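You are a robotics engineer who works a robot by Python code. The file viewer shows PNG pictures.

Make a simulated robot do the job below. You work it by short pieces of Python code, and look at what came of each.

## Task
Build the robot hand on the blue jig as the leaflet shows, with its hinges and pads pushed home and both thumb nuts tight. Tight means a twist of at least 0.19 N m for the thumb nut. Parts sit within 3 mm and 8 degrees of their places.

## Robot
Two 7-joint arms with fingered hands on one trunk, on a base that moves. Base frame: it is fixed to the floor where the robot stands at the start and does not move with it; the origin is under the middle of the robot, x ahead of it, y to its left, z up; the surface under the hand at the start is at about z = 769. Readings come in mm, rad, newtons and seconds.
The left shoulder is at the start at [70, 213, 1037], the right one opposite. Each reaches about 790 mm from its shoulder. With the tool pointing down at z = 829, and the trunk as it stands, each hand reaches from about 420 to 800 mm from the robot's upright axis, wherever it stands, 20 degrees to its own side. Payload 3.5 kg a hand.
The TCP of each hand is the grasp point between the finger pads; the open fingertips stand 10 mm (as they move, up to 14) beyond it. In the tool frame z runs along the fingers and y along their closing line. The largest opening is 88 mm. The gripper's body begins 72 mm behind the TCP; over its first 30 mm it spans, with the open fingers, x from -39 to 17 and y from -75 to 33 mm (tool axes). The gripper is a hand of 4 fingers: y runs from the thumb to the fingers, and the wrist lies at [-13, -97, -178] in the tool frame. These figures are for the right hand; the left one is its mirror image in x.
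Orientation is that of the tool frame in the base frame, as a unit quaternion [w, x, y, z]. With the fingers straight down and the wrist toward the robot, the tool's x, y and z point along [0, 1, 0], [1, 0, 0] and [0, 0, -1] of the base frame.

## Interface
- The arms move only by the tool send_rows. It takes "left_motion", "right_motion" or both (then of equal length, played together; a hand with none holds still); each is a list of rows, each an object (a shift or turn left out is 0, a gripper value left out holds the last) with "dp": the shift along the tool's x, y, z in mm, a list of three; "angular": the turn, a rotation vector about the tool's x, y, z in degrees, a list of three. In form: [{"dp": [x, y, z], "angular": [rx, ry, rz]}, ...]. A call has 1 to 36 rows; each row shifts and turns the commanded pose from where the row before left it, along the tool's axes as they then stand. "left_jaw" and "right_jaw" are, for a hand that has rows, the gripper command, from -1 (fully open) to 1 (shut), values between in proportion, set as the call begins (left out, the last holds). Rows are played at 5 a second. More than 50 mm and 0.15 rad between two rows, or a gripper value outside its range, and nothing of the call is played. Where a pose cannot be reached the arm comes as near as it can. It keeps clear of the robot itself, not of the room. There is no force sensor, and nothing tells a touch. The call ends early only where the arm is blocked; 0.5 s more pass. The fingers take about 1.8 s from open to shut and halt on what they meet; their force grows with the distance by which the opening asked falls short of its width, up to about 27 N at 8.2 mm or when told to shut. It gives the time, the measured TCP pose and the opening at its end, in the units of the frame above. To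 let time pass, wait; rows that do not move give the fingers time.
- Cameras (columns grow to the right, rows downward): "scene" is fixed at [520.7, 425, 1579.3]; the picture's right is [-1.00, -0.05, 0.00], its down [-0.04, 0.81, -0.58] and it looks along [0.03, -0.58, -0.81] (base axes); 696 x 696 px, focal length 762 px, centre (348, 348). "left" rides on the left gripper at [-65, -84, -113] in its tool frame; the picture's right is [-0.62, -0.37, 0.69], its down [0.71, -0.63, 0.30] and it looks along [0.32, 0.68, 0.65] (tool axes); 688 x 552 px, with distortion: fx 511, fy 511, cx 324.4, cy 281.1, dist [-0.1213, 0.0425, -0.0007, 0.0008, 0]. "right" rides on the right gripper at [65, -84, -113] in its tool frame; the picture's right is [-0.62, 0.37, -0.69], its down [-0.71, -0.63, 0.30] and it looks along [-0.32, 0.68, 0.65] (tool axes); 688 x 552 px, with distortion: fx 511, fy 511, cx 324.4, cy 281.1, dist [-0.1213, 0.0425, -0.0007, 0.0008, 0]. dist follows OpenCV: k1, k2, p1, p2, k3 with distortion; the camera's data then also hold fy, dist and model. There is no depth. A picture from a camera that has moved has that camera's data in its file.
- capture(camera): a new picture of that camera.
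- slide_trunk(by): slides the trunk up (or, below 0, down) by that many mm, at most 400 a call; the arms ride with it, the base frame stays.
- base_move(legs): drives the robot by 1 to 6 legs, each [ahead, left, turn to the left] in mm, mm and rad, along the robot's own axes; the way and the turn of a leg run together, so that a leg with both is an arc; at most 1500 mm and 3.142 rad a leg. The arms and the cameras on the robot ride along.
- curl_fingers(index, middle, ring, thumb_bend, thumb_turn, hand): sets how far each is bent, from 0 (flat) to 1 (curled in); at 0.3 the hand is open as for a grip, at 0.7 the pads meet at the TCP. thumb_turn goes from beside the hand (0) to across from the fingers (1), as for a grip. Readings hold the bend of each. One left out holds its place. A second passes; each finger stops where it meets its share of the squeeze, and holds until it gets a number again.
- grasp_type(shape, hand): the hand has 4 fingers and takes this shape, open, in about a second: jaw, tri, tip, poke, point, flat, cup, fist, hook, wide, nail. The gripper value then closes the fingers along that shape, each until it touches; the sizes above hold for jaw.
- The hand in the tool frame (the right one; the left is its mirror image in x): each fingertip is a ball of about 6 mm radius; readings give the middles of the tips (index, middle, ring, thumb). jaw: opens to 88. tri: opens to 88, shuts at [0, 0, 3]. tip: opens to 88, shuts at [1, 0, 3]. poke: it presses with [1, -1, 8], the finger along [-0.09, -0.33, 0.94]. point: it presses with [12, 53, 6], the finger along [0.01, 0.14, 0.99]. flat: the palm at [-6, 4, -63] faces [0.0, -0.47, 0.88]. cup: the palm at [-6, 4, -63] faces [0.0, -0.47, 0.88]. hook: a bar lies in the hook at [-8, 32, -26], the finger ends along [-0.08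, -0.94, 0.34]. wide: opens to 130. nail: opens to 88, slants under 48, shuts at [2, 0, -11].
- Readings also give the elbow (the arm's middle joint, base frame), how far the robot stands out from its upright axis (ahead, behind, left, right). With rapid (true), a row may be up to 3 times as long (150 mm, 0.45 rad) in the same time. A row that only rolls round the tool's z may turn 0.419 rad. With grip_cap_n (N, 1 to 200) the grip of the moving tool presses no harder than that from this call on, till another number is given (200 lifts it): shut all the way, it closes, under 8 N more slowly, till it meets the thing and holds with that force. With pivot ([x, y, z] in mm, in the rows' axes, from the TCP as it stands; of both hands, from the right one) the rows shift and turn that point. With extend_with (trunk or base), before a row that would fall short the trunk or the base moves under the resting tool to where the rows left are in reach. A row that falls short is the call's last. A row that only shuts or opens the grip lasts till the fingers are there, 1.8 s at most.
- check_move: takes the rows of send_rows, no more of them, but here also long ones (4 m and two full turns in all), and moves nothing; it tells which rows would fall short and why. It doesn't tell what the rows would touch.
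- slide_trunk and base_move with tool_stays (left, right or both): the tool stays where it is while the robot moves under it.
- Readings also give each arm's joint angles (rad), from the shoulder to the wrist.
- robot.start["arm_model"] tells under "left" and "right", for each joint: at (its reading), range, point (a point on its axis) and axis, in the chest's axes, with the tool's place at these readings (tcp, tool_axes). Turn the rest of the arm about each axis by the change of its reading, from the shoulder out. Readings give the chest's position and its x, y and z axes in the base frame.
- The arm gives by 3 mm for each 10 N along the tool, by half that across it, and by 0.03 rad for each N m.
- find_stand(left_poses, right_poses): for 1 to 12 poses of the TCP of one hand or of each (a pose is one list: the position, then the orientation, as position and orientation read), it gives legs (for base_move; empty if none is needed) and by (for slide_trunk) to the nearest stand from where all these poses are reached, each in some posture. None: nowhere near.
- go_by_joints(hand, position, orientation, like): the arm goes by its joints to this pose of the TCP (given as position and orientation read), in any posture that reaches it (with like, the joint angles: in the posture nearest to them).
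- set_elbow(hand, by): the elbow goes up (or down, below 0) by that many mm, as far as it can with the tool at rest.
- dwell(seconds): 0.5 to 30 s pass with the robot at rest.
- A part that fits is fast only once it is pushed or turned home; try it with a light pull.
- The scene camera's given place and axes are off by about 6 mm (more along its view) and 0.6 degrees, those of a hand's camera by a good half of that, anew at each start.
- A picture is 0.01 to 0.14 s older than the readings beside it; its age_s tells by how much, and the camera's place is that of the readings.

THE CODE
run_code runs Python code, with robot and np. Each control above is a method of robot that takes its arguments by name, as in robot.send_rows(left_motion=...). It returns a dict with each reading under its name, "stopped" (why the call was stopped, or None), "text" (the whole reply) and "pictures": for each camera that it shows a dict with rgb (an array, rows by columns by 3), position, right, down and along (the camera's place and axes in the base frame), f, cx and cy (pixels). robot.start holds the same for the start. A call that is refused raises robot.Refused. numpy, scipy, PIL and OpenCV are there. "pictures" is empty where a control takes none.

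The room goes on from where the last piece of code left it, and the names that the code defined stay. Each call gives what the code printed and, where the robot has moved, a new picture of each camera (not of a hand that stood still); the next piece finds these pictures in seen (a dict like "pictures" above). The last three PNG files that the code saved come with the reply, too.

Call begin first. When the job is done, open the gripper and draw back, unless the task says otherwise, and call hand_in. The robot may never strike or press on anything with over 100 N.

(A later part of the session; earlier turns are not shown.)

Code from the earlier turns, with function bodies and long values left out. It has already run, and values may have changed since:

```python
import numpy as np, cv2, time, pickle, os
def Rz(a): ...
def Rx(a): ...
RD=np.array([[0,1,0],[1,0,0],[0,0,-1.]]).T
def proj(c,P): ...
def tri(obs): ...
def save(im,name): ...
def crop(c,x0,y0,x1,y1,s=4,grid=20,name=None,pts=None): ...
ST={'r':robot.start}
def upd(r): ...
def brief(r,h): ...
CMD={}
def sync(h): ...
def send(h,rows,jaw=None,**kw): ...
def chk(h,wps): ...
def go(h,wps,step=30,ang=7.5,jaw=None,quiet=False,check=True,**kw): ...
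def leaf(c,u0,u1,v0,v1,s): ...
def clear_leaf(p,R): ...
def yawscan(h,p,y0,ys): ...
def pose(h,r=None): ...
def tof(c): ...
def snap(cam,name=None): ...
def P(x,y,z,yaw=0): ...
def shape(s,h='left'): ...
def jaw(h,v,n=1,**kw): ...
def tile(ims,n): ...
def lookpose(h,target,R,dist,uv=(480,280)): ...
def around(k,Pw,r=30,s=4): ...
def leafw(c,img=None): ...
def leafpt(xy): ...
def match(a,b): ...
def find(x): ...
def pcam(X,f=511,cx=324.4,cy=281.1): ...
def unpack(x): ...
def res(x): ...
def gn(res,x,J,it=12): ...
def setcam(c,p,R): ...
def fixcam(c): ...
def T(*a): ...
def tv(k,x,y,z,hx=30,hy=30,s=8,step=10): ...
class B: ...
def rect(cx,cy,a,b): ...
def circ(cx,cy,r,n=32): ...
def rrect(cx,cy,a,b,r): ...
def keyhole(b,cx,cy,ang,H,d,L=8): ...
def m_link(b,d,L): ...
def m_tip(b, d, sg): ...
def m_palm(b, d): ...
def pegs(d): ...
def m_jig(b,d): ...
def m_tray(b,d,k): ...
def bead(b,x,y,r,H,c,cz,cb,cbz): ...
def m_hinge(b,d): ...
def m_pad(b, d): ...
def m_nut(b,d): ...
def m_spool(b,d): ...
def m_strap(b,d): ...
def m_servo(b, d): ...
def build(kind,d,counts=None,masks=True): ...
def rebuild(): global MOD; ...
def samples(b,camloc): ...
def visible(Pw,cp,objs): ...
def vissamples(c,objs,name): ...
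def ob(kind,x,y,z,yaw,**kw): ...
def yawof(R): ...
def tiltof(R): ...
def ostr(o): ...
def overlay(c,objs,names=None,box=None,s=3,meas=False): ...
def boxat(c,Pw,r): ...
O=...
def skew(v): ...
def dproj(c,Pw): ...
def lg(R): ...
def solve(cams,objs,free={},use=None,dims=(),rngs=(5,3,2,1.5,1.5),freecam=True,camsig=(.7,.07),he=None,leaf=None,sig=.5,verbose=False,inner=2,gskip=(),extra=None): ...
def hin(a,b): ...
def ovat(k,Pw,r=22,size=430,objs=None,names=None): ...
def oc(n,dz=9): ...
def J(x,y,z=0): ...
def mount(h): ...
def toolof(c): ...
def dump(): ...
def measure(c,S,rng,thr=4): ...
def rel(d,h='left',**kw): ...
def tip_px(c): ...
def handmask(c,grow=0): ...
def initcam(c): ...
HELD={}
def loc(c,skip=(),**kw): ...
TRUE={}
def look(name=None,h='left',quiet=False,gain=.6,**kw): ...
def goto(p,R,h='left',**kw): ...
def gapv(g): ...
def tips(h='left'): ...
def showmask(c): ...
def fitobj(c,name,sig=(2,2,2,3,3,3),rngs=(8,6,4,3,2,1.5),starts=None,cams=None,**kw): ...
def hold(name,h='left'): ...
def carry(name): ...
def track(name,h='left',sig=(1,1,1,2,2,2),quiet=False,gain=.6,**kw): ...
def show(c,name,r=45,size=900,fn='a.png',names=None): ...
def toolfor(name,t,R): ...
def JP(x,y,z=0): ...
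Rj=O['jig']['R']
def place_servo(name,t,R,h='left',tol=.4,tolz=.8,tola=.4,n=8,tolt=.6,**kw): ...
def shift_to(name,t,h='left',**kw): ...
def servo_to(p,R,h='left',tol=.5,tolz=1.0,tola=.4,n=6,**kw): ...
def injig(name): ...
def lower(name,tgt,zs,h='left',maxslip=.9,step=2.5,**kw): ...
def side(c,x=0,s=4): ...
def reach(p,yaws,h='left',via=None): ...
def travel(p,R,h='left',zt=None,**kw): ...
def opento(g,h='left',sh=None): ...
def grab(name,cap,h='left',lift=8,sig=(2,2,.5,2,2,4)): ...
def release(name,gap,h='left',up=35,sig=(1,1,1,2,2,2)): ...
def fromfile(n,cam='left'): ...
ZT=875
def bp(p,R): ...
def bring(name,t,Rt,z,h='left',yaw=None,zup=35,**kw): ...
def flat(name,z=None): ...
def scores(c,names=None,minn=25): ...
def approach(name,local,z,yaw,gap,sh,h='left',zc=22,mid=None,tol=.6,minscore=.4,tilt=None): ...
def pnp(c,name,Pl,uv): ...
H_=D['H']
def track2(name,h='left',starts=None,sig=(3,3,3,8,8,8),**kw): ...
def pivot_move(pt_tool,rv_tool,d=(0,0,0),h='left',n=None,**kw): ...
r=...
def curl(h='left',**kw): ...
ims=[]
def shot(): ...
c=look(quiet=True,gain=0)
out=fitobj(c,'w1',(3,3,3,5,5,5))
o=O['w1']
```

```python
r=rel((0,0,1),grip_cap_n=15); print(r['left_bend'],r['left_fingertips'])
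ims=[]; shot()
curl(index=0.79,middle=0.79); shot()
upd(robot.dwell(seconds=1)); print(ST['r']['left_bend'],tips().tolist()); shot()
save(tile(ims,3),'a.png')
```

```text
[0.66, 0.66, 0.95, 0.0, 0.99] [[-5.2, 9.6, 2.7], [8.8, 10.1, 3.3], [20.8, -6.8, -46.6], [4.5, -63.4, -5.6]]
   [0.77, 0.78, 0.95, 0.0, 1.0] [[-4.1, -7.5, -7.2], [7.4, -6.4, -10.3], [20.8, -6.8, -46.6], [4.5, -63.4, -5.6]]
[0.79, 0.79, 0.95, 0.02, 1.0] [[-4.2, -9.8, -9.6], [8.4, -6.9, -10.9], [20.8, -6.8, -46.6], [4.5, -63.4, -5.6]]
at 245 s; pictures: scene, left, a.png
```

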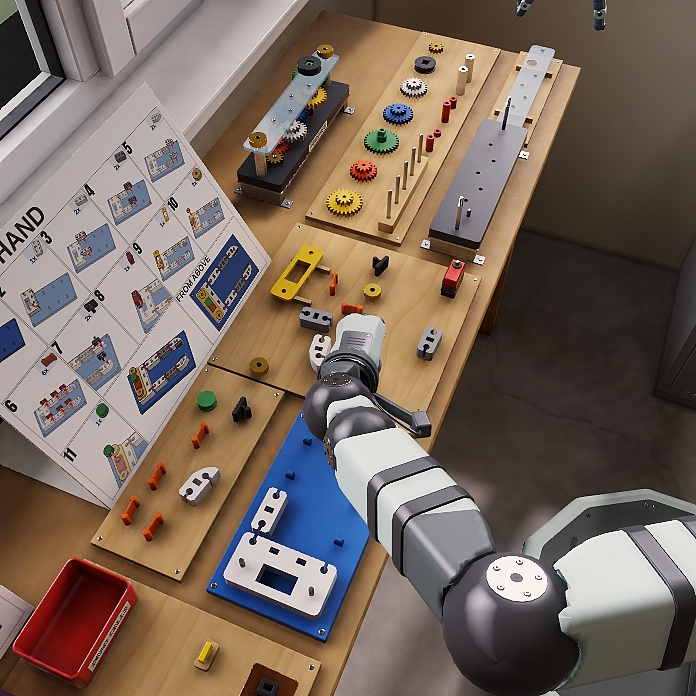

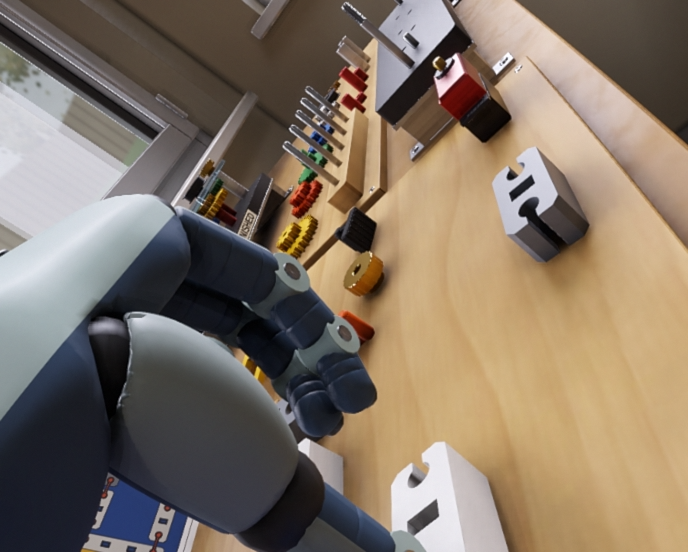

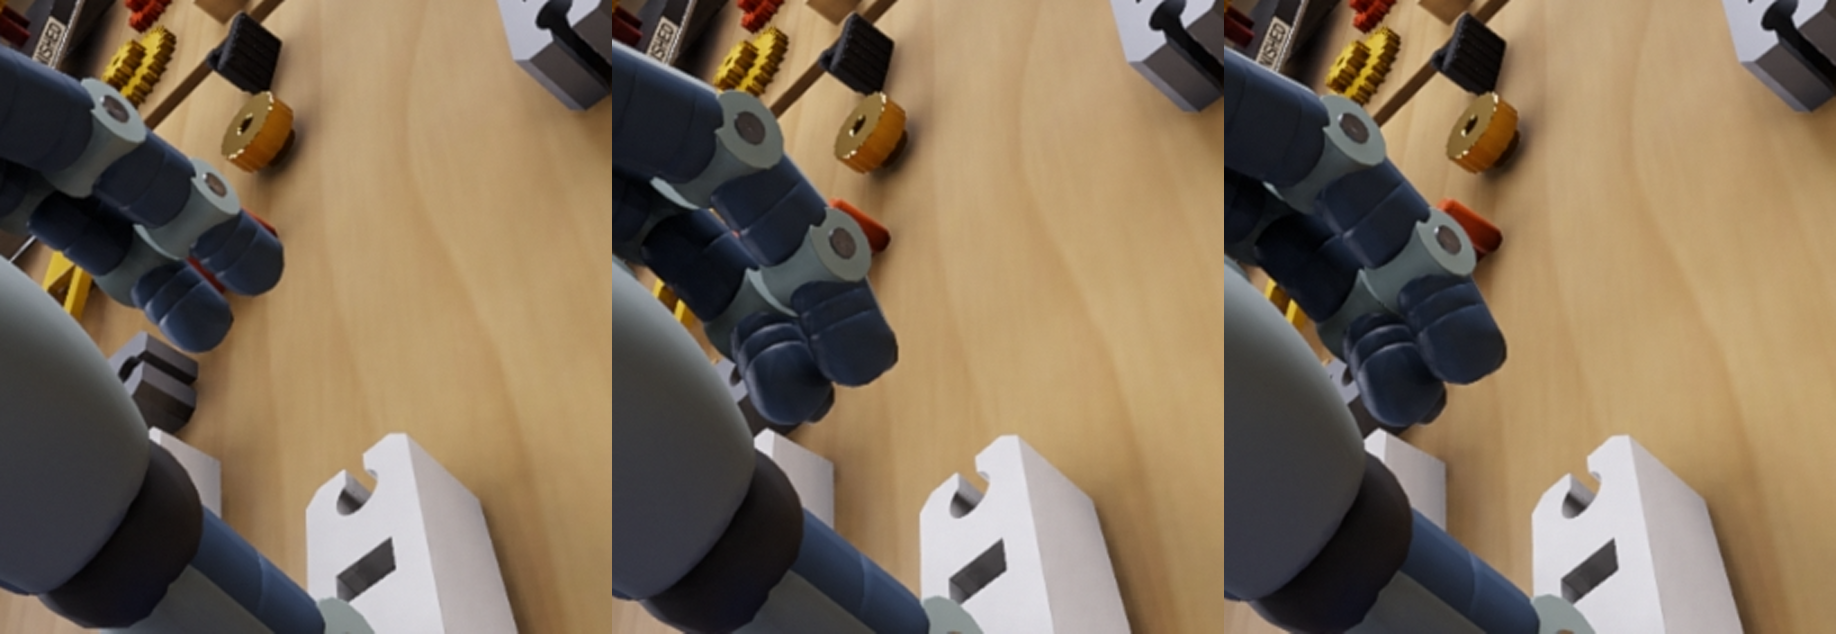

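```python
ims=[]
curl(thumb_bend=0.3); shot(); curl(thumb_bend=0.44); upd(robot.dwell(seconds=1)); shot()
c=look(quiet=True,gain=0); p,R=TRUE['left']; T=tips(); print(T.tolist())
Rl=R@Rx(14)@RD.T@Rz(0)
# link x along tool y, drooping 14 deg
Rl=R@Rx(14)@np.array([[0,1,0],[1,0,0],[0,0,-1.]]).T
O['w1']=dict(O['w1'],R=Rl,t=p+R@T[3]-Rl@np.array([-24,0,14.]))
ax=R[:,0]; az=R[:,2]
out=fitobj(c,'w1',(3,3,3,8,8,8),rngs=(14,10,8,6,4,3,2,1.5),starts=[np.r_[Rl[:,2]*(-a*.42)+Rl[:,1]*b*.42,ax*a+Rl[:,2]*b] for a in (-8,-4,0,4,8) for b in (-5,0,5)]); hold('w1')
def linkinfo():
    o=O['w1']; p,R=TRUE['left']; print(ostr(o),'tips in link',((p+tips()@R.T-o['t'])@o['R']).round(1).tolist(),'ends z',[(o['t']+o['R']@np.array(q))[2].round(1) for q in [(26,0,0),(-26,0,0)]])
print(out['score']); linkinfo(); show(c,'w1',45,700)
```

```text
[0.79, 0.79, 0.95, 0.14, 0.98] [[-4.2, -9.8, -9.6], [8.4, -6.9, -10.9], [20.8, -6.8, -46.6], [1.8, -61.2, -4.3]]
   [0.79, 0.79, 0.95, 0.36, 1.0] [[-4.2, -9.8, -9.6], [8.4, -6.9, -10.9], [20.8, -6.8, -46.6], [1.4, -55.2, -1.1]]
[[-4.2, -9.8, -9.6], [8.4, -6.9, -10.9], [20.8, -6.8, -46.6], [1.4, -55.2, -1.1]]
(43, 190)
[527.58  84.44 784.26] yaw -81.84 tilt [-2.74 -2.28] tips in link [[15.3, -0.2, 35.4], [16.1, 12.6, 37.3], [2.4, 24.4, 70.5], [-24.7, 0.3, 11.5]] ends z [np.float64(785.6), np.float64(782.9)]
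at 253 s; pictures: scene, left, a.png
```

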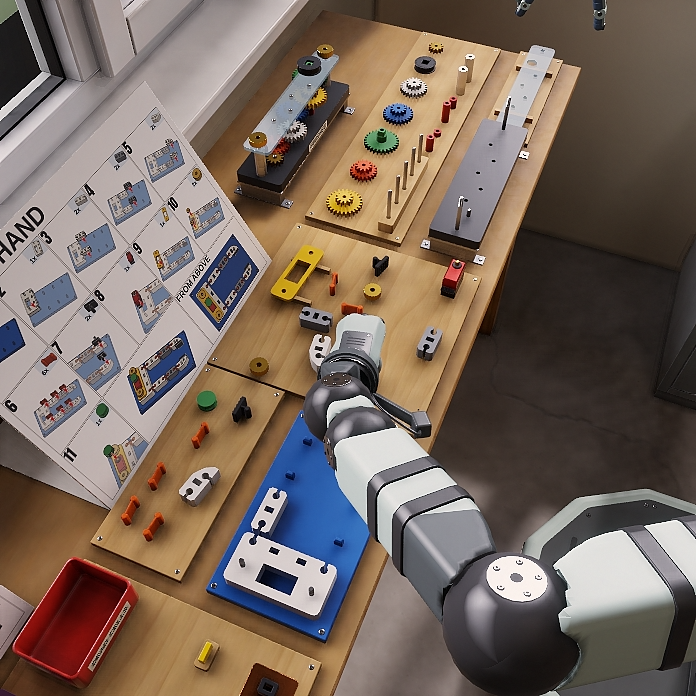

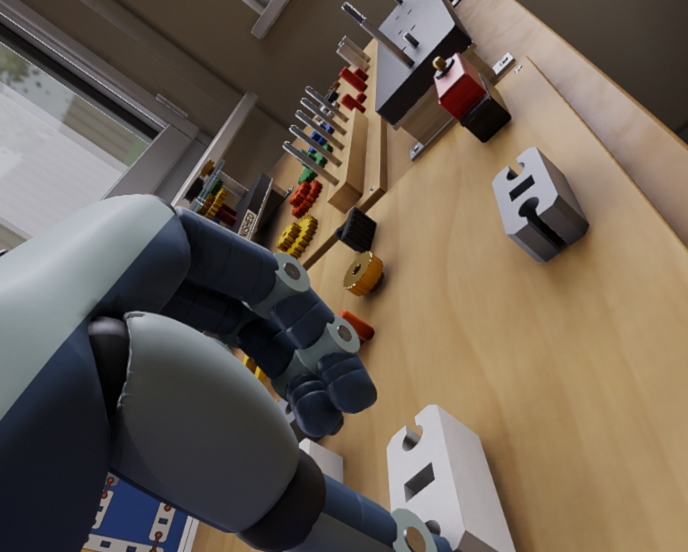

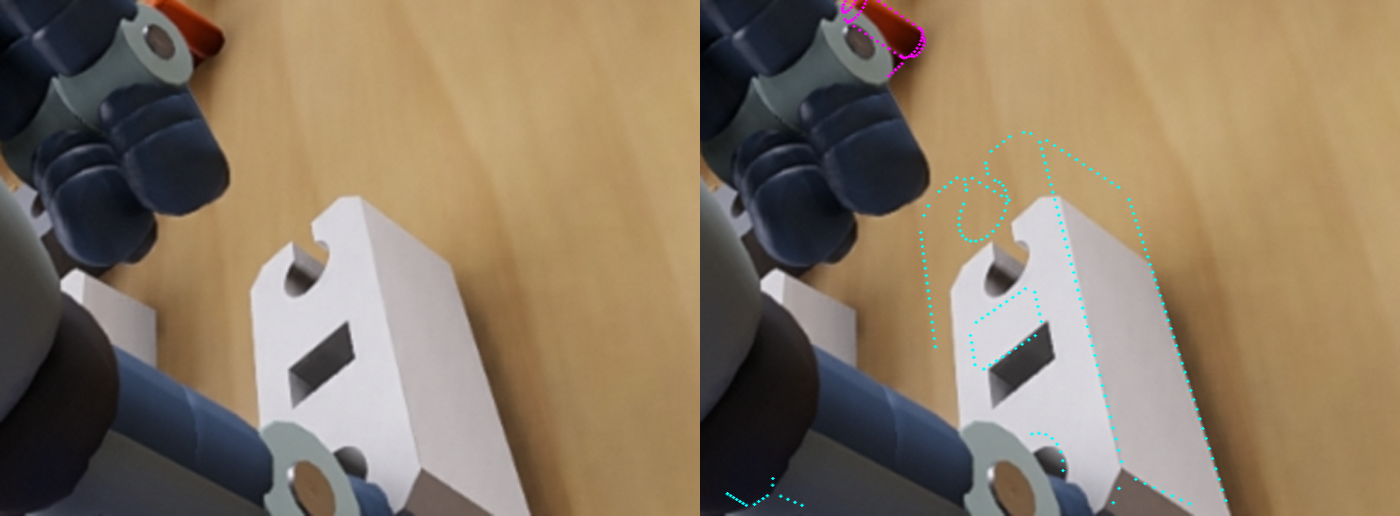

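```python
r=rel((0,0,8),step=4,grip_cap_n=25); print(r['left_bend'],r['left_fingertips'])
curl(thumb_bend=0.45); r=upd(robot.dwell(seconds=2)); print(r['left_bend'],r['left_fingertips'])
def refit_on_thumb():
    c=look(quiet=True,gain=0); p,R=TRUE['left']; T=tips(); best=None
    for a in (0,7,14,21,28,35):
      for b in (-6,0,6):
        Rl=R@Rx(a)@Rz(b)@np.array([[0,1,0],[1,0,0],[0,0,-1.]]).T
        O['w1']=dict(O['w1'],R=Rl,t=p+R@T[3]-Rl@np.array([-24,0,14.]))
        out=fitobj(c,'w1',(3,3,3,8,8,8),rngs=(14,10,8,6,4,3,2,1.5))
        if best is None or out['score'][0]>best[0][0]: best=(out['score'],O['w1'])
    O['w1']=best[1]; hold('w1'); print(best[0]); linkinfo(); return c
c=refit_on_thumb(); show(c,'w1',45,700)
```

```text
[0.79, 0.79, 0.95, 0.37, 1.0] [[-4.2, -9.8, -9.6], [8.4, -6.9, -10.9], [20.8, -6.8, -46.6], [1.4, -55.2, -1.1]]
   [0.79, 0.79, 0.95, 0.51, 1.0] [[-4.2, -9.8, -9.6], [8.4, -6.9, -10.9], [20.8, -6.8, -46.6], [0.1, -36.7, 2.1]]
[0.79, 0.79, 0.95, 0.51, 1.0] [[-4.2, -9.8, -9.6], [8.4, -6.9, -10.9], [20.8, -6.8, -46.6], [0.1, -36.7, 2.1]]
(141, 173)
[534.81  66.08 798.02] yaw -76.65 tilt [-9.85 -3.85] tips in link [[-0.7, -4.7, 31.3], [1.5, 8.0, 33.0], [-6.6, 21.0, 67.5], [-24.4, -1.2, 13.8]] ends z [np.float64(802.8), np.float64(793.3)]
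at 260 s; pictures: scene, left, a.png
```

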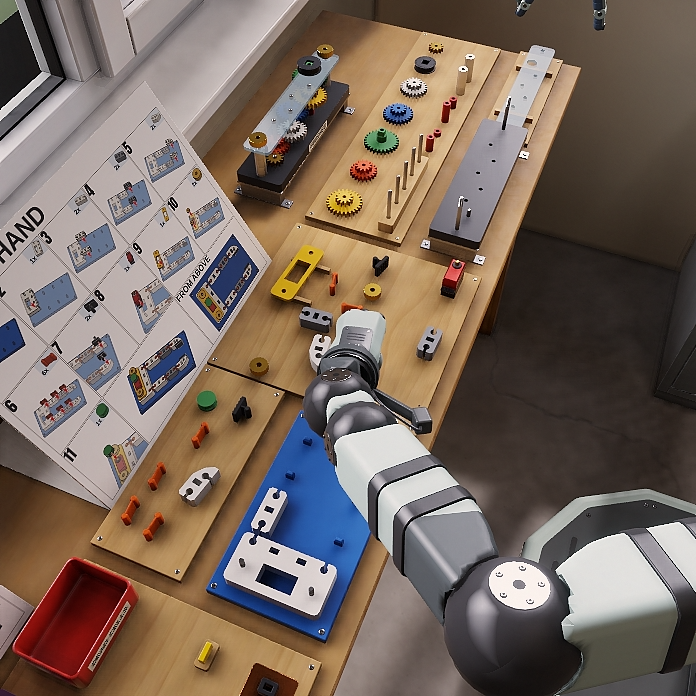

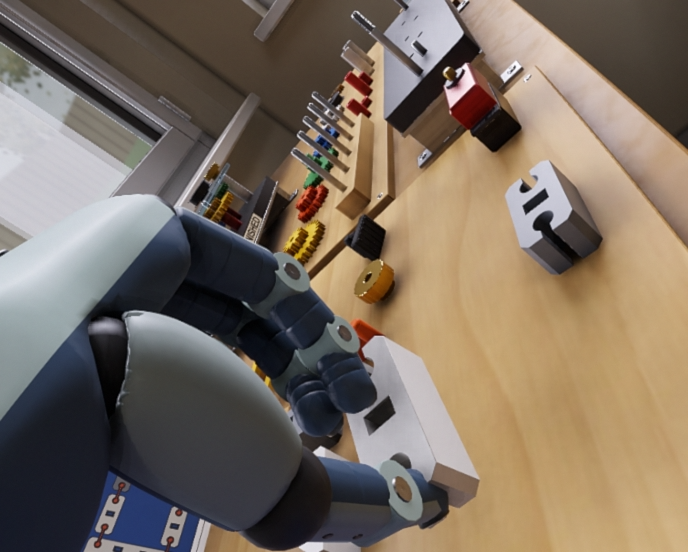

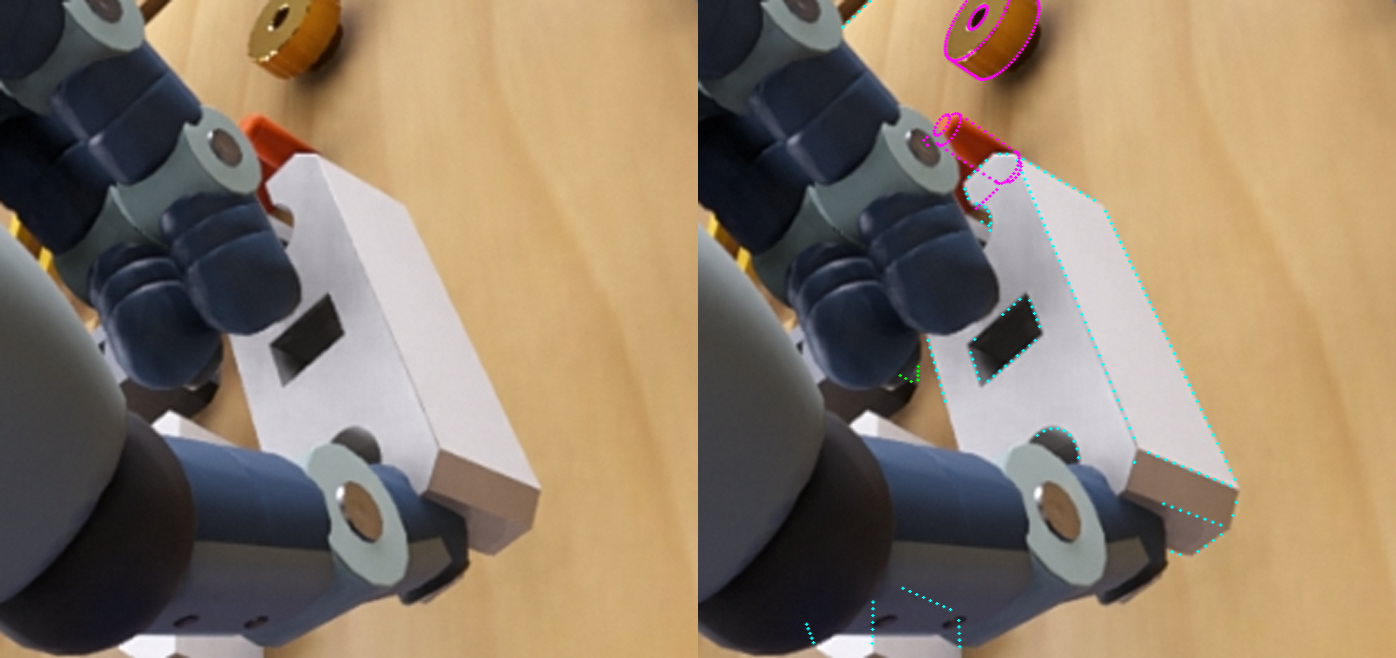

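```python
TH=[0,-36.7,2.1]
rel((0,0,-23),step=6); c=track2('w1'); linkinfo()
curl(index=0.73,middle=0.72); upd(robot.dwell(seconds=1)); c=track2('w1'); linkinfo()
pivot_move(TH,[5,0,0]); c=track2('w1'); linkinfo()
show(c,'w1',45,700)
```

```text
w1 [534.9   66.57 775.42] yaw -76.71 tilt [-9.19 -3.59] | in hand [  1.06 -16.23  21.05] slip [-0.12  0.19 -0.13] [ 0.66  0.28 -0.02] | fit (169, 0.18) (126, 174) cam (715, 0.27) t-c [ 0.27  0.51 -0.26]
[534.9   66.57 775.42] yaw -76.71 tilt [-9.19 -3.59] tips in link [[-0.9, -4.7, 31.4], [1.4, 8.0, 33.1], [-7.2, 20.9, 67.6], [-24.3, -1.2, 13.6]] ends z [np.float64(779.9), np.float64(771.0)]
   [0.74, 0.72, 0.95, 0.51, 1.0] [[-4.5, -0.7, -0.8], [8.9, 1.5, 0.7], [20.8, -6.8, -46.6], [-0.1, -35.4, 1.6]]
   w1 [535.03  66.77 774.74] yaw -77.00 tilt [-7.96 -3.06] | in hand [  1.14 -16.63  21.73] slip [ 0.05  0.11 -0.78] [ 1.25  0.5  -0.34] | fit (160, 0.12) (126, 167) cam (848, 0.3) t-c [ 0.34  0.6  -0.16]
[535.03  66.77 774.74] yaw -77.00 tilt [-7.96 -3.06] tips in link [[11.0, -4.0, 25.2], [11.9, 8.5, 24.9], [-8.7, 20.5, 68.2], [-23.3, -1.6, 14.6]] ends z [np.float64(778.6), np.float64(770.9)]
   w1 [535.2   69.03 772.53] yaw -76.86 tilt [-3.3  -2.28] | in hand [  1.22 -16.57  21.72] slip [ 0.09 -0.03  0.03] [-0.11 -0.09  0.15] | fit (153, 0.12) (125, 167) cam (721, 0.24) t-c [ 0.48  1.98 -0.13]
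[535.2   69.03 772.53] yaw -76.86 tilt [-3.3  -2.28] tips in link [[11.0, -4.1, 25.1], [11.9, 8.4, 24.8], [-8.6, 20.6, 68.2], [-23.3, -1.6, 14.6]] ends z [np.float64(774.2), np.float64(770.8)]
at 270 s; pictures: scene, left, a.png
```

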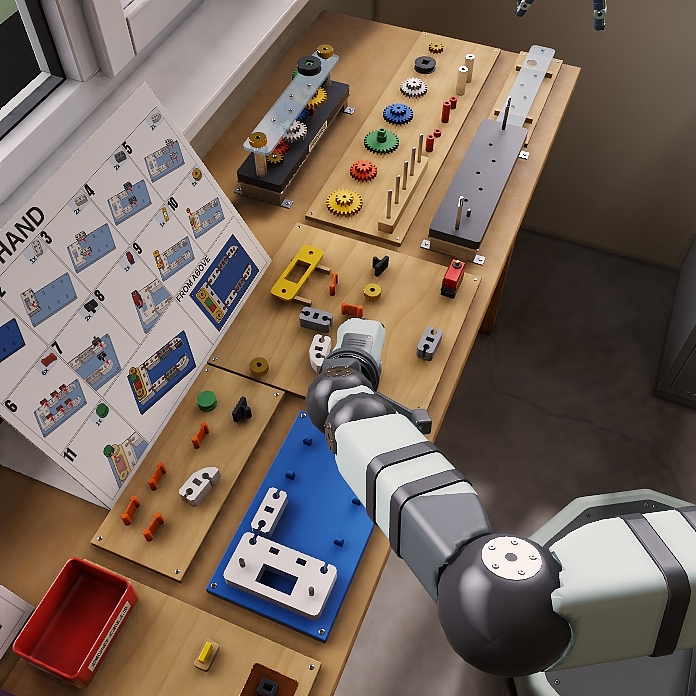

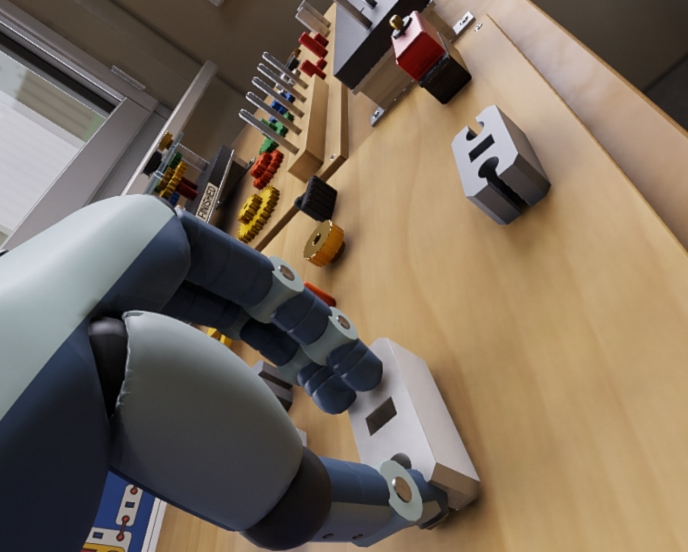

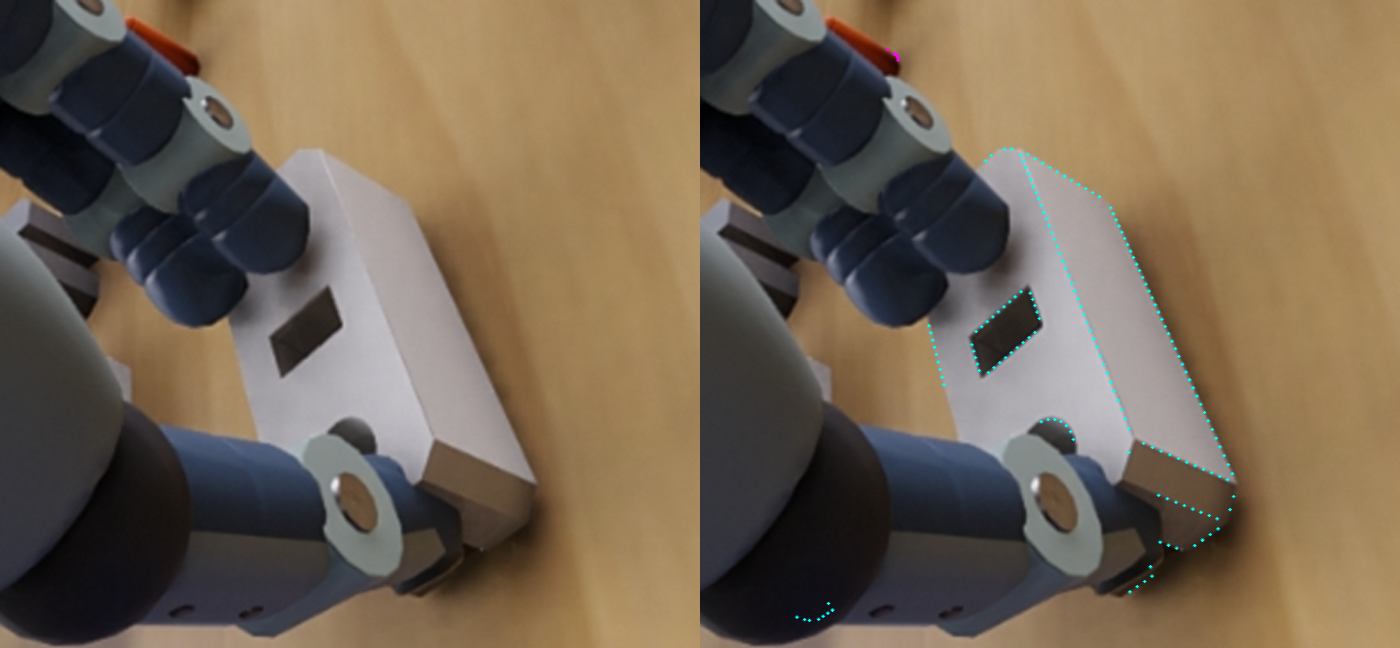

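```python
pivot_move(TH,[4,0,0],d=(0,0,-1.7)); c=track2('w1'); linkinfo()
pivot_move(TH,[5,0,0],d=(0,0,-1.2)); c=track2('w1'); linkinfo()
curl(thumb_bend=0.33); upd(robot.dwell(seconds=1)); c=track2('w1'); linkinfo()
show(c,'w1',45,700)
```

```text
w1 [534.74  68.98 769.85] yaw -76.72 tilt [ 1.01 -1.09] | in hand [  1.26 -16.62  21.69] slip [0.02 0.06 0.02] [ 0.18 -0.14  0.07] | fit (155, 0.14) (129, 167) cam (665, 0.23) t-c [0.36 0.86 0.55]
[534.74  68.98 769.85] yaw -76.72 tilt [ 1.01 -1.09] tips in link [[11.0, -4.1, 25.2], [11.9, 8.4, 24.8], [-8.7, 20.8, 68.1], [-23.3, -1.6, 14.6]] ends z [np.float64(769.5), np.float64(770.2)]
   w1 [534.17  68.86 770.13] yaw -77.03 tilt [2.53 0.94] | in hand [  0.27 -16.46  21.69] slip [-0.92 -0.39  0.02] [-2.71  1.07 -0.24] | fit (158, 0.15) (130, 171) cam (724, 0.23) t-c [0.91 0.13 4.22]
[534.17  68.86 770.13] yaw -77.03 tilt [2.53 0.94] tips in link [[11.0, -5.3, 24.6], [13.1, 10.2, 25.4], [-6.1, 19.7, 68.9], [-24.3, -0.7, 14.8]] ends z [np.float64(768.9), np.float64(771.3)]
   [0.74, 0.71, 0.95, 0.34, 0.99] [[-6.0, -2.0, -1.2], [9.5, 6.0, 0.8], [20.8, -6.8, -46.6], [3.7, -53.4, -0.4]]
   w1 [533.52  70.51 768.57] yaw -73.45 tilt [5.6 2. ] | in hand [  0.45 -17.85  22.44] slip [-0.14  1.25 -0.97] [2.69 0.72 3.67] | fit (102, 0.27) (70, 202) cam (665, 0.21) t-c [0.41 0.32 3.52]
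[533.52  70.51 768.57] yaw -73.45 tilt [5.6 2. ] tips in link [[9.2, -5.3, 27.1], [12.4, 7.1, 25.0], [-7.0, 19.6, 69.8], [-40.5, 3.6, 11.8]] ends z [np.float64(765.9), np.float64(771.3)]
at 280 s; pictures: scene, left, a.png
```

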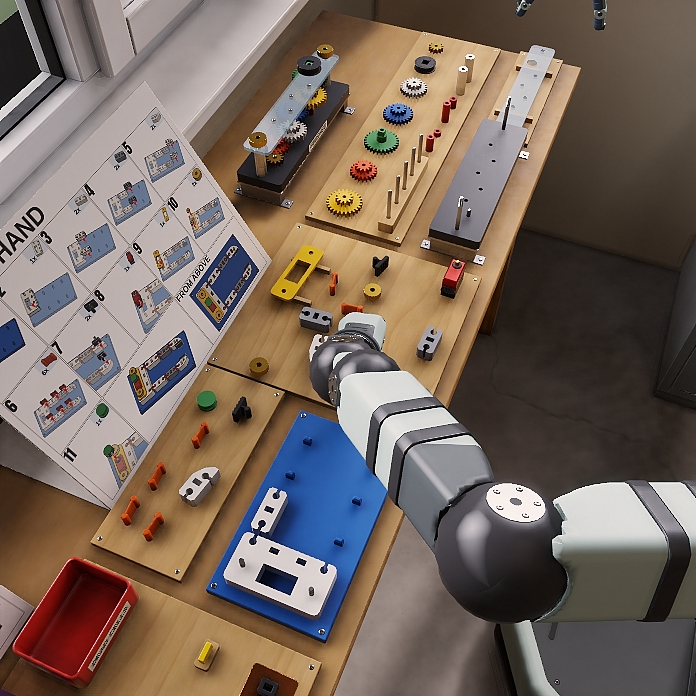

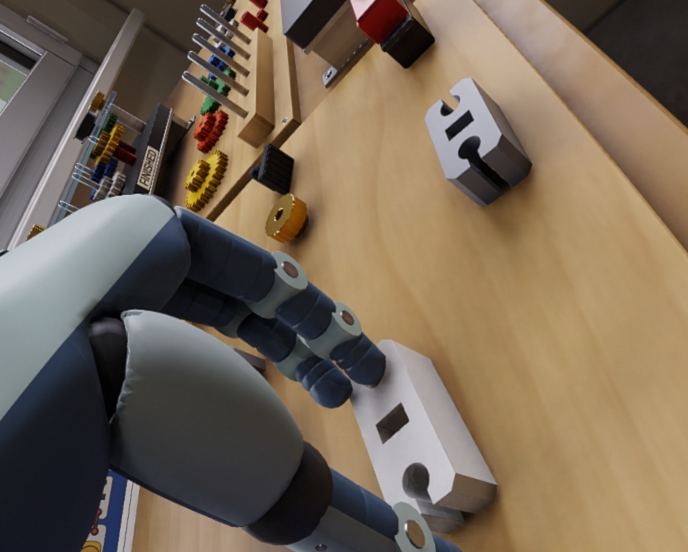

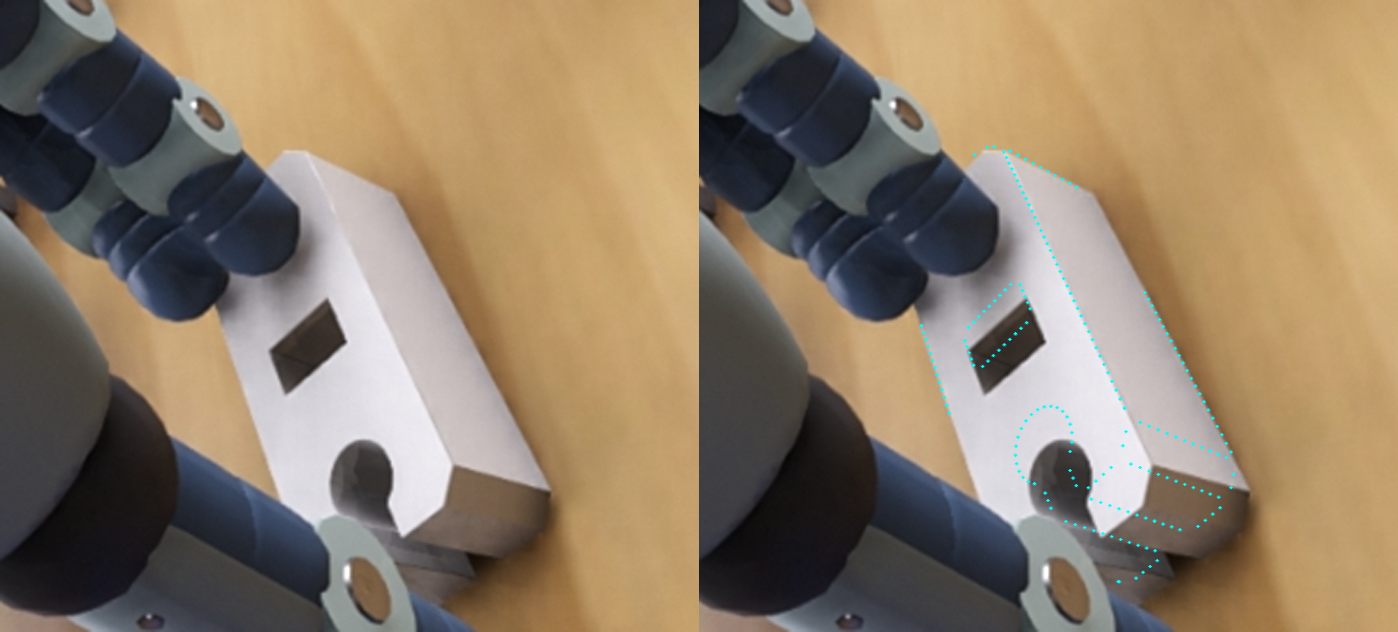

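```python
del HELD['w1']
rel((0,0,12),step=3); c=look(skip=['w1'],gain=0)
def refind(c,name,z=769.05,rad=6,dyaw=8,sig=(3,3,.3,.2,.2,5)):
    flat(name,z); g=[-rad,-rad/2,0,rad/2,rad]
    best=None; o0=dict(O[name]); cand=[]
    for dx in np.arange(-rad,rad+.1,1.):
        for dy in np.arange(-rad,rad+.1,1.):
            for a in np.arange(-dyaw,dyaw+.1,4): cand.append((dx,dy,a))
    S=vissamples(c,O,name); g=cv2.GaussianBlur(c['rgb'].astype(np.float32),(0,0),1.5); gx=cv2.Sobel(g,cv2.CV_32F,1,0); gy=cv2.Sobel(g,cv2.CV_32F,0,1)
    sc=[]
    for dx,dy,a in cand:
        uv=proj(c,S['Pl']@(Rz(a)@o0['R']).T+o0['t']+[dx,dy,0]); x=np.clip(uv[:,0].round().astype(int),0,g.shape[1]-1); y=np.clip(uv[:,1].round().astype(int),0,g.shape[0]-1)
        sc.append(np.sqrt(np.linalg.norm(gx[y,x]*S['n'][:,:1]+gy[y,x]*S['n'][:,1:],axis=1)).sum())
    st=[np.array([cand[i][0],cand[i][1],0,0,0,cand[i][2]]) for i in np.argsort(sc)[::-1][:4]]
    out=fitobj(c,name,np.array(sig)*[2,2,1,1,1,2],rngs=(4,3,2,1.5),starts=st); print('  found',name,ostr(O[name]),out['score']); return out
O['w1']['t']=np.array([533,73,769.05]); refind(c,'w1'); show(c,'w1',45,700)
```

```text
true [535.93  56.85 803.04] true-cmd [-0.11  0.29  0.91  0.02  0.32  0.13] n (641, 0.24) sd 0.18
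  found w1 [528.84  74.04 768.97] yaw -74.60 tilt [0.02 0.09] (209, 277)
at 284 s; pictures: scene, left, a.png
```

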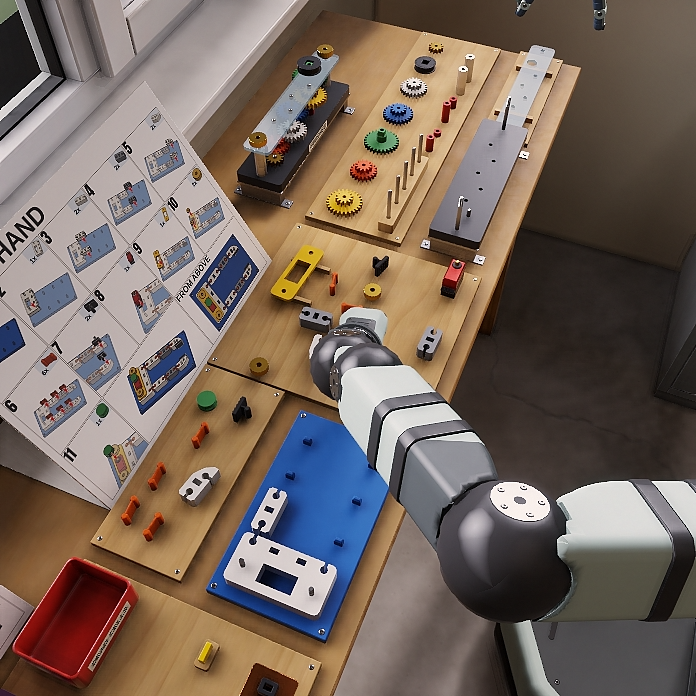

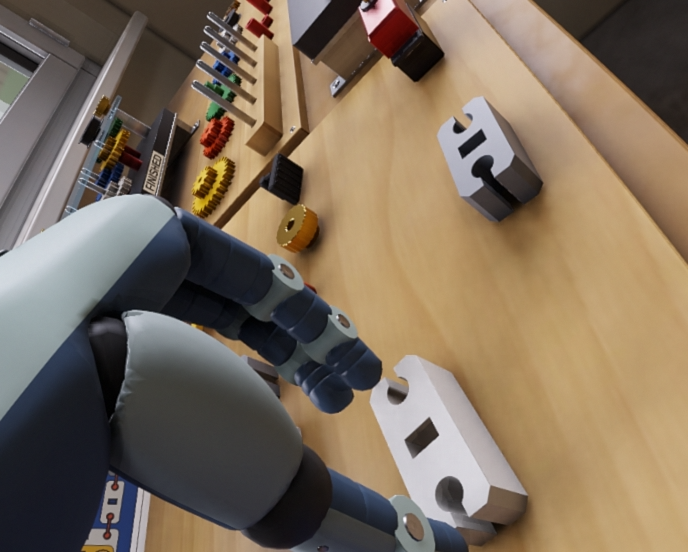

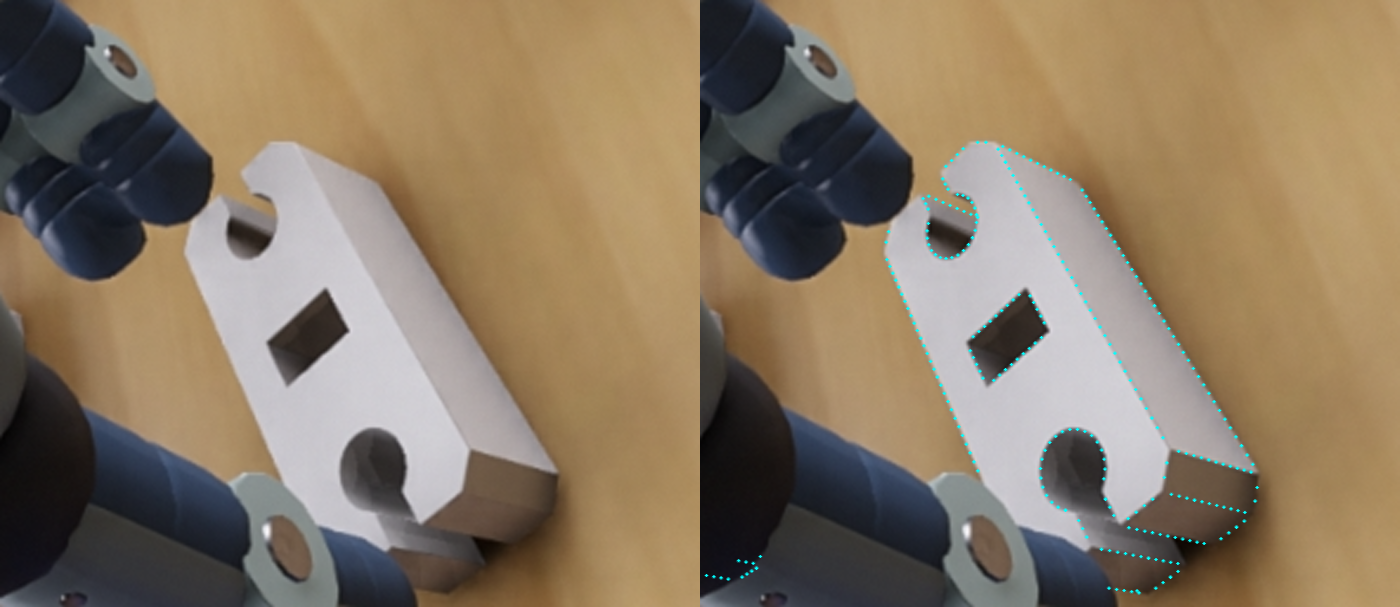

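```python
lib14=r'''
def release(name,gap,h='left',up=35,sig=(1,1,1,2,2,2)):
    opento(gap,h); del HELD[name]
    c1=look(h=h,skip=[name],quiet=True,gain=0); out=fitobj(c1,name,sig); print('  released',injig(name),out['score'])
    if out['score'][0]<.45*out['score'][1]: raise RuntimeError('part moved on release')
    rel((0,0,6),h,step=3); c1=look(h=h,skip=[name],quiet=True,gain=0); t0=O[name]['t'].copy(); out=fitobj(c1,name,sig)
    if out['score'][0]<.45*out['score'][1] or O[name]['t'][2]-t0[2]>1.2: raise RuntimeError('part follows the hand')
    rel((0,0,up-6),h,step=8); c2=look(h=h,skip=[name],quiet=True); out=fitobj(c2,name,sig); print('  after rising',injig(name),out['score']); return c2
'''
exec(lib14)
rel((0,0,ZT-CMD['left'][0][2]),step=15); shape('tri')
c=approach('w1',(0,0),783,yawof(O['w1']['R'])+90,32,'tri')
c=grab('w1',10)
c=bring('w1',JP(41,-42),Rj,14)
show(c,'w1',50,700)
```

```text
tips [[-6.9, 22.3, 4.8], [7.4, 21.4, 3.4], [21.0, -6.6, -45.8], [-0.2, -21.6, 2.2]] gap 31.8
  scores {'jig': 0.53, 'palm': 0.91, 'tipN': 0.93, 'g1': 0.93, 'w1': 0.91, 'w2': 0.84, 'h5': 0.72, 'h6': 0.69, 'n1': 0.71, 'spool': 0.61, 'strap': 0.93, 'trayA': 0.82, 'trayB': 0.89}
  at [528.63  74.23 804.59] err [-0.09  0.25 -0.41] [ 0.05 -0.07 -0.01] tries 2 n (1319, 0.14)
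  at [528.83  74.34 783.18] err [0.11 0.36 0.18] [ 0.05 -0.1  -0.07] tries 2 n (1118, 0.16)
  gap 18.2 [[-6.7, 12.9, 2.8], [7.0, 13.9, 2.8], [20.4, -7.0, -48.1], [0.3, -16.7, 2.2]]
   w1 [527.19  74.14 768.91] yaw -77.82 tilt [-0.23  0.8 ] | in hand [ 0.21 -1.69 14.2 ] slip [-1.67  0.07  0.01] [-0.28  0.7  -3.21] | fit (160, 0.15) (144, 182) cam (961, 0.16) t-c [0.84 0.36 0.97]
   w1 [526.09  73.98 776.59] yaw -77.73 tilt [1.05 1.45] | in hand [ 0.32 -1.89 14.28] slip [-0.21  0.05 -0.08] [1.3  0.64 0.1 ] | fit (154, 0.13) (137, 174) cam (1017, 0.16) t-c [-0.04  0.15  0.74]
   w1 [483.57 280.35 821.09] yaw -88.72 tilt [-0.36 -0.18] | in hand [ 0.49 -2.05 14.15] slip [-0.18  0.17  0.13] [-0.11 -0.13  0.97] | fit (153, 0.12) (136, 177) cam (1626, 0.18) t-c [ 2.3  -1.79  0.83]
   w1 at [481.65 282.6  785.18] err [-0.09  0.37 -0.79] [-0.01  0.05 -0.88] tries 8 in hand [ 0.22 -1.97 14.1 ] cam (1382, 0.2) 0.09
at 332 s; pictures: scene, left, a.png
```

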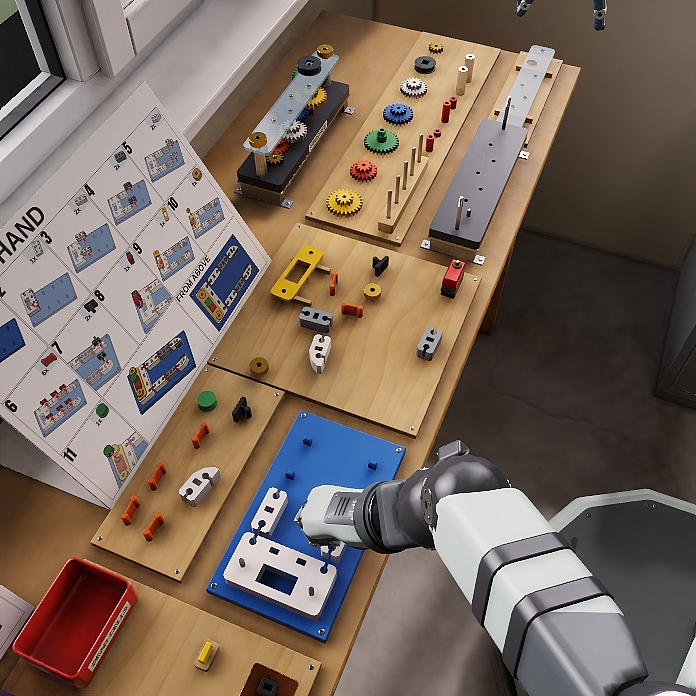

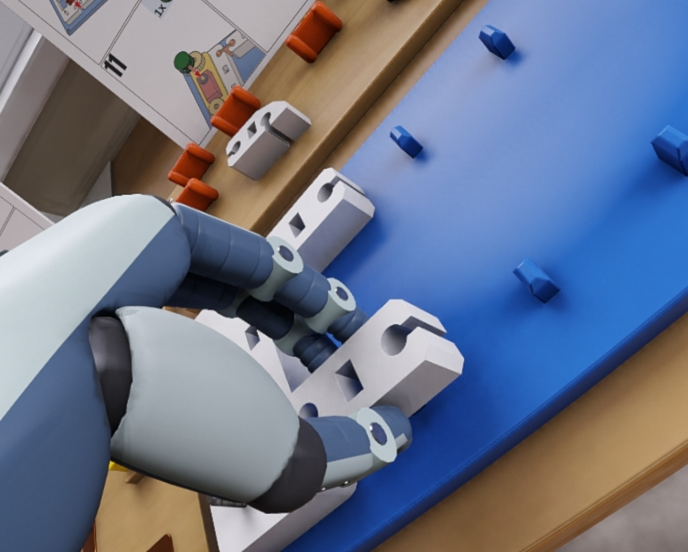

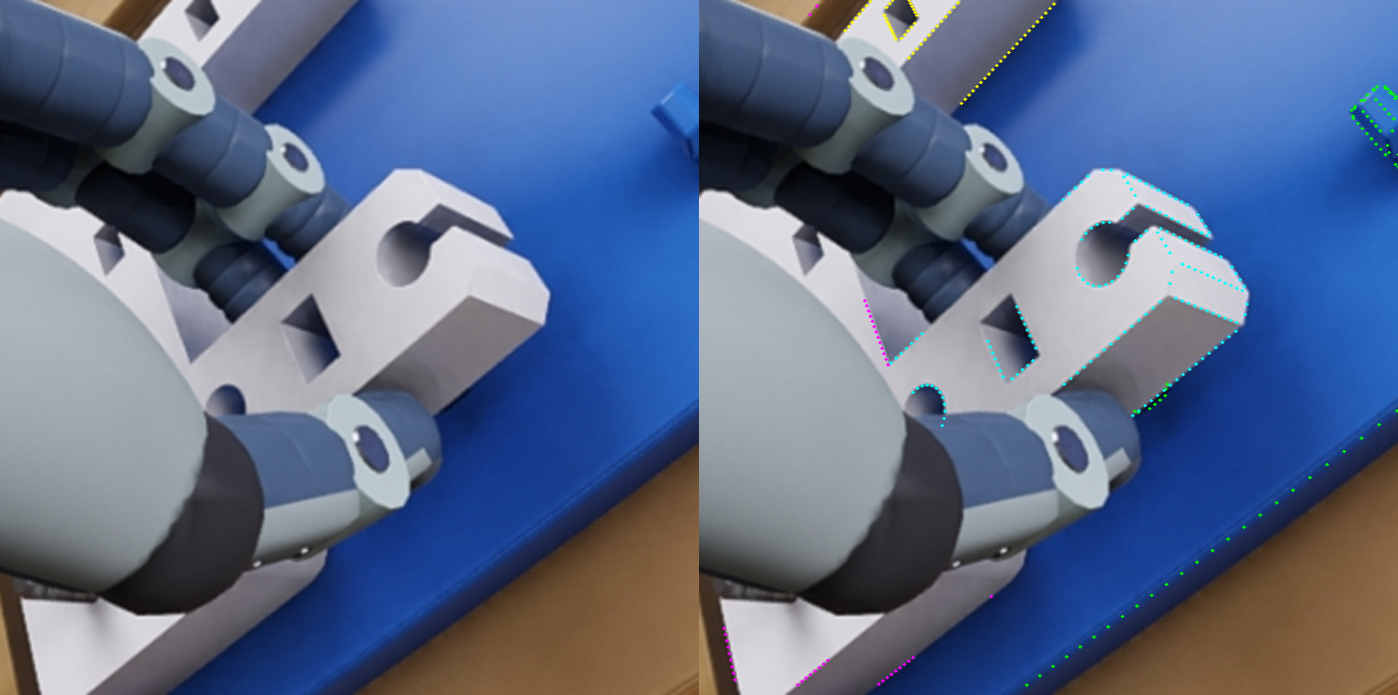

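```python
c=place_servo('w1',JP(41,-42,14),Rj,tol=.5,tola=.5,n=4)
c,ok=lower('w1',JP(41,-42),[9,5,1.5,0])
if ok: c=release('w1',32)
show(c,'w1',45,700)
```

```text
w1 at [482.89 281.57 786.98] err [ 1.15 -0.67  1.01] [0.06 0.1  1.88] tries 4 in hand [-0.24 -1.69 14.23] cam (1245, 0.21) 0.11
   z 9 part-seat [0.72 0.33 8.66] ang [-0.14  0.12] -88.1 slip [-0.03  0.11  0.06] [-0.18 -0.   -0.59] arm [ 0.76  0.22 -0.4 ]
   z 5 part-seat [-0.04  0.07  4.54] ang [-0.68  0.13] -90.06 slip [0.05 0.51 0.07] [-0.71  0.02 -2.53] arm [-0.09 -0.43 -0.53]
   z 1.5 part-seat [-0.02  0.09  1.98] ang [-0.7  -0.45] -89.6 slip [0.52 0.36 0.15] [-0.7  -0.42 -2.08] arm [-0.58 -0.26  0.33]
   z 0 part-seat [-0.02 -0.25  0.64] ang [ 0.23 -0.27] -88.3 slip [0.71 0.18 0.13] [ 0.25 -0.25 -0.77] arm [-0.76 -0.4   0.51]
  released (array([ 41.24, -42.07,  -0.23]), array([-0.08, -0.1 , -0.06])) (174, 209)
  after rising (array([ 41.32, -42.24,   0.02]), array([-0.21, -0.18, -0.03])) (214, 243)
at 357 s; pictures: scene, left, a.png
```

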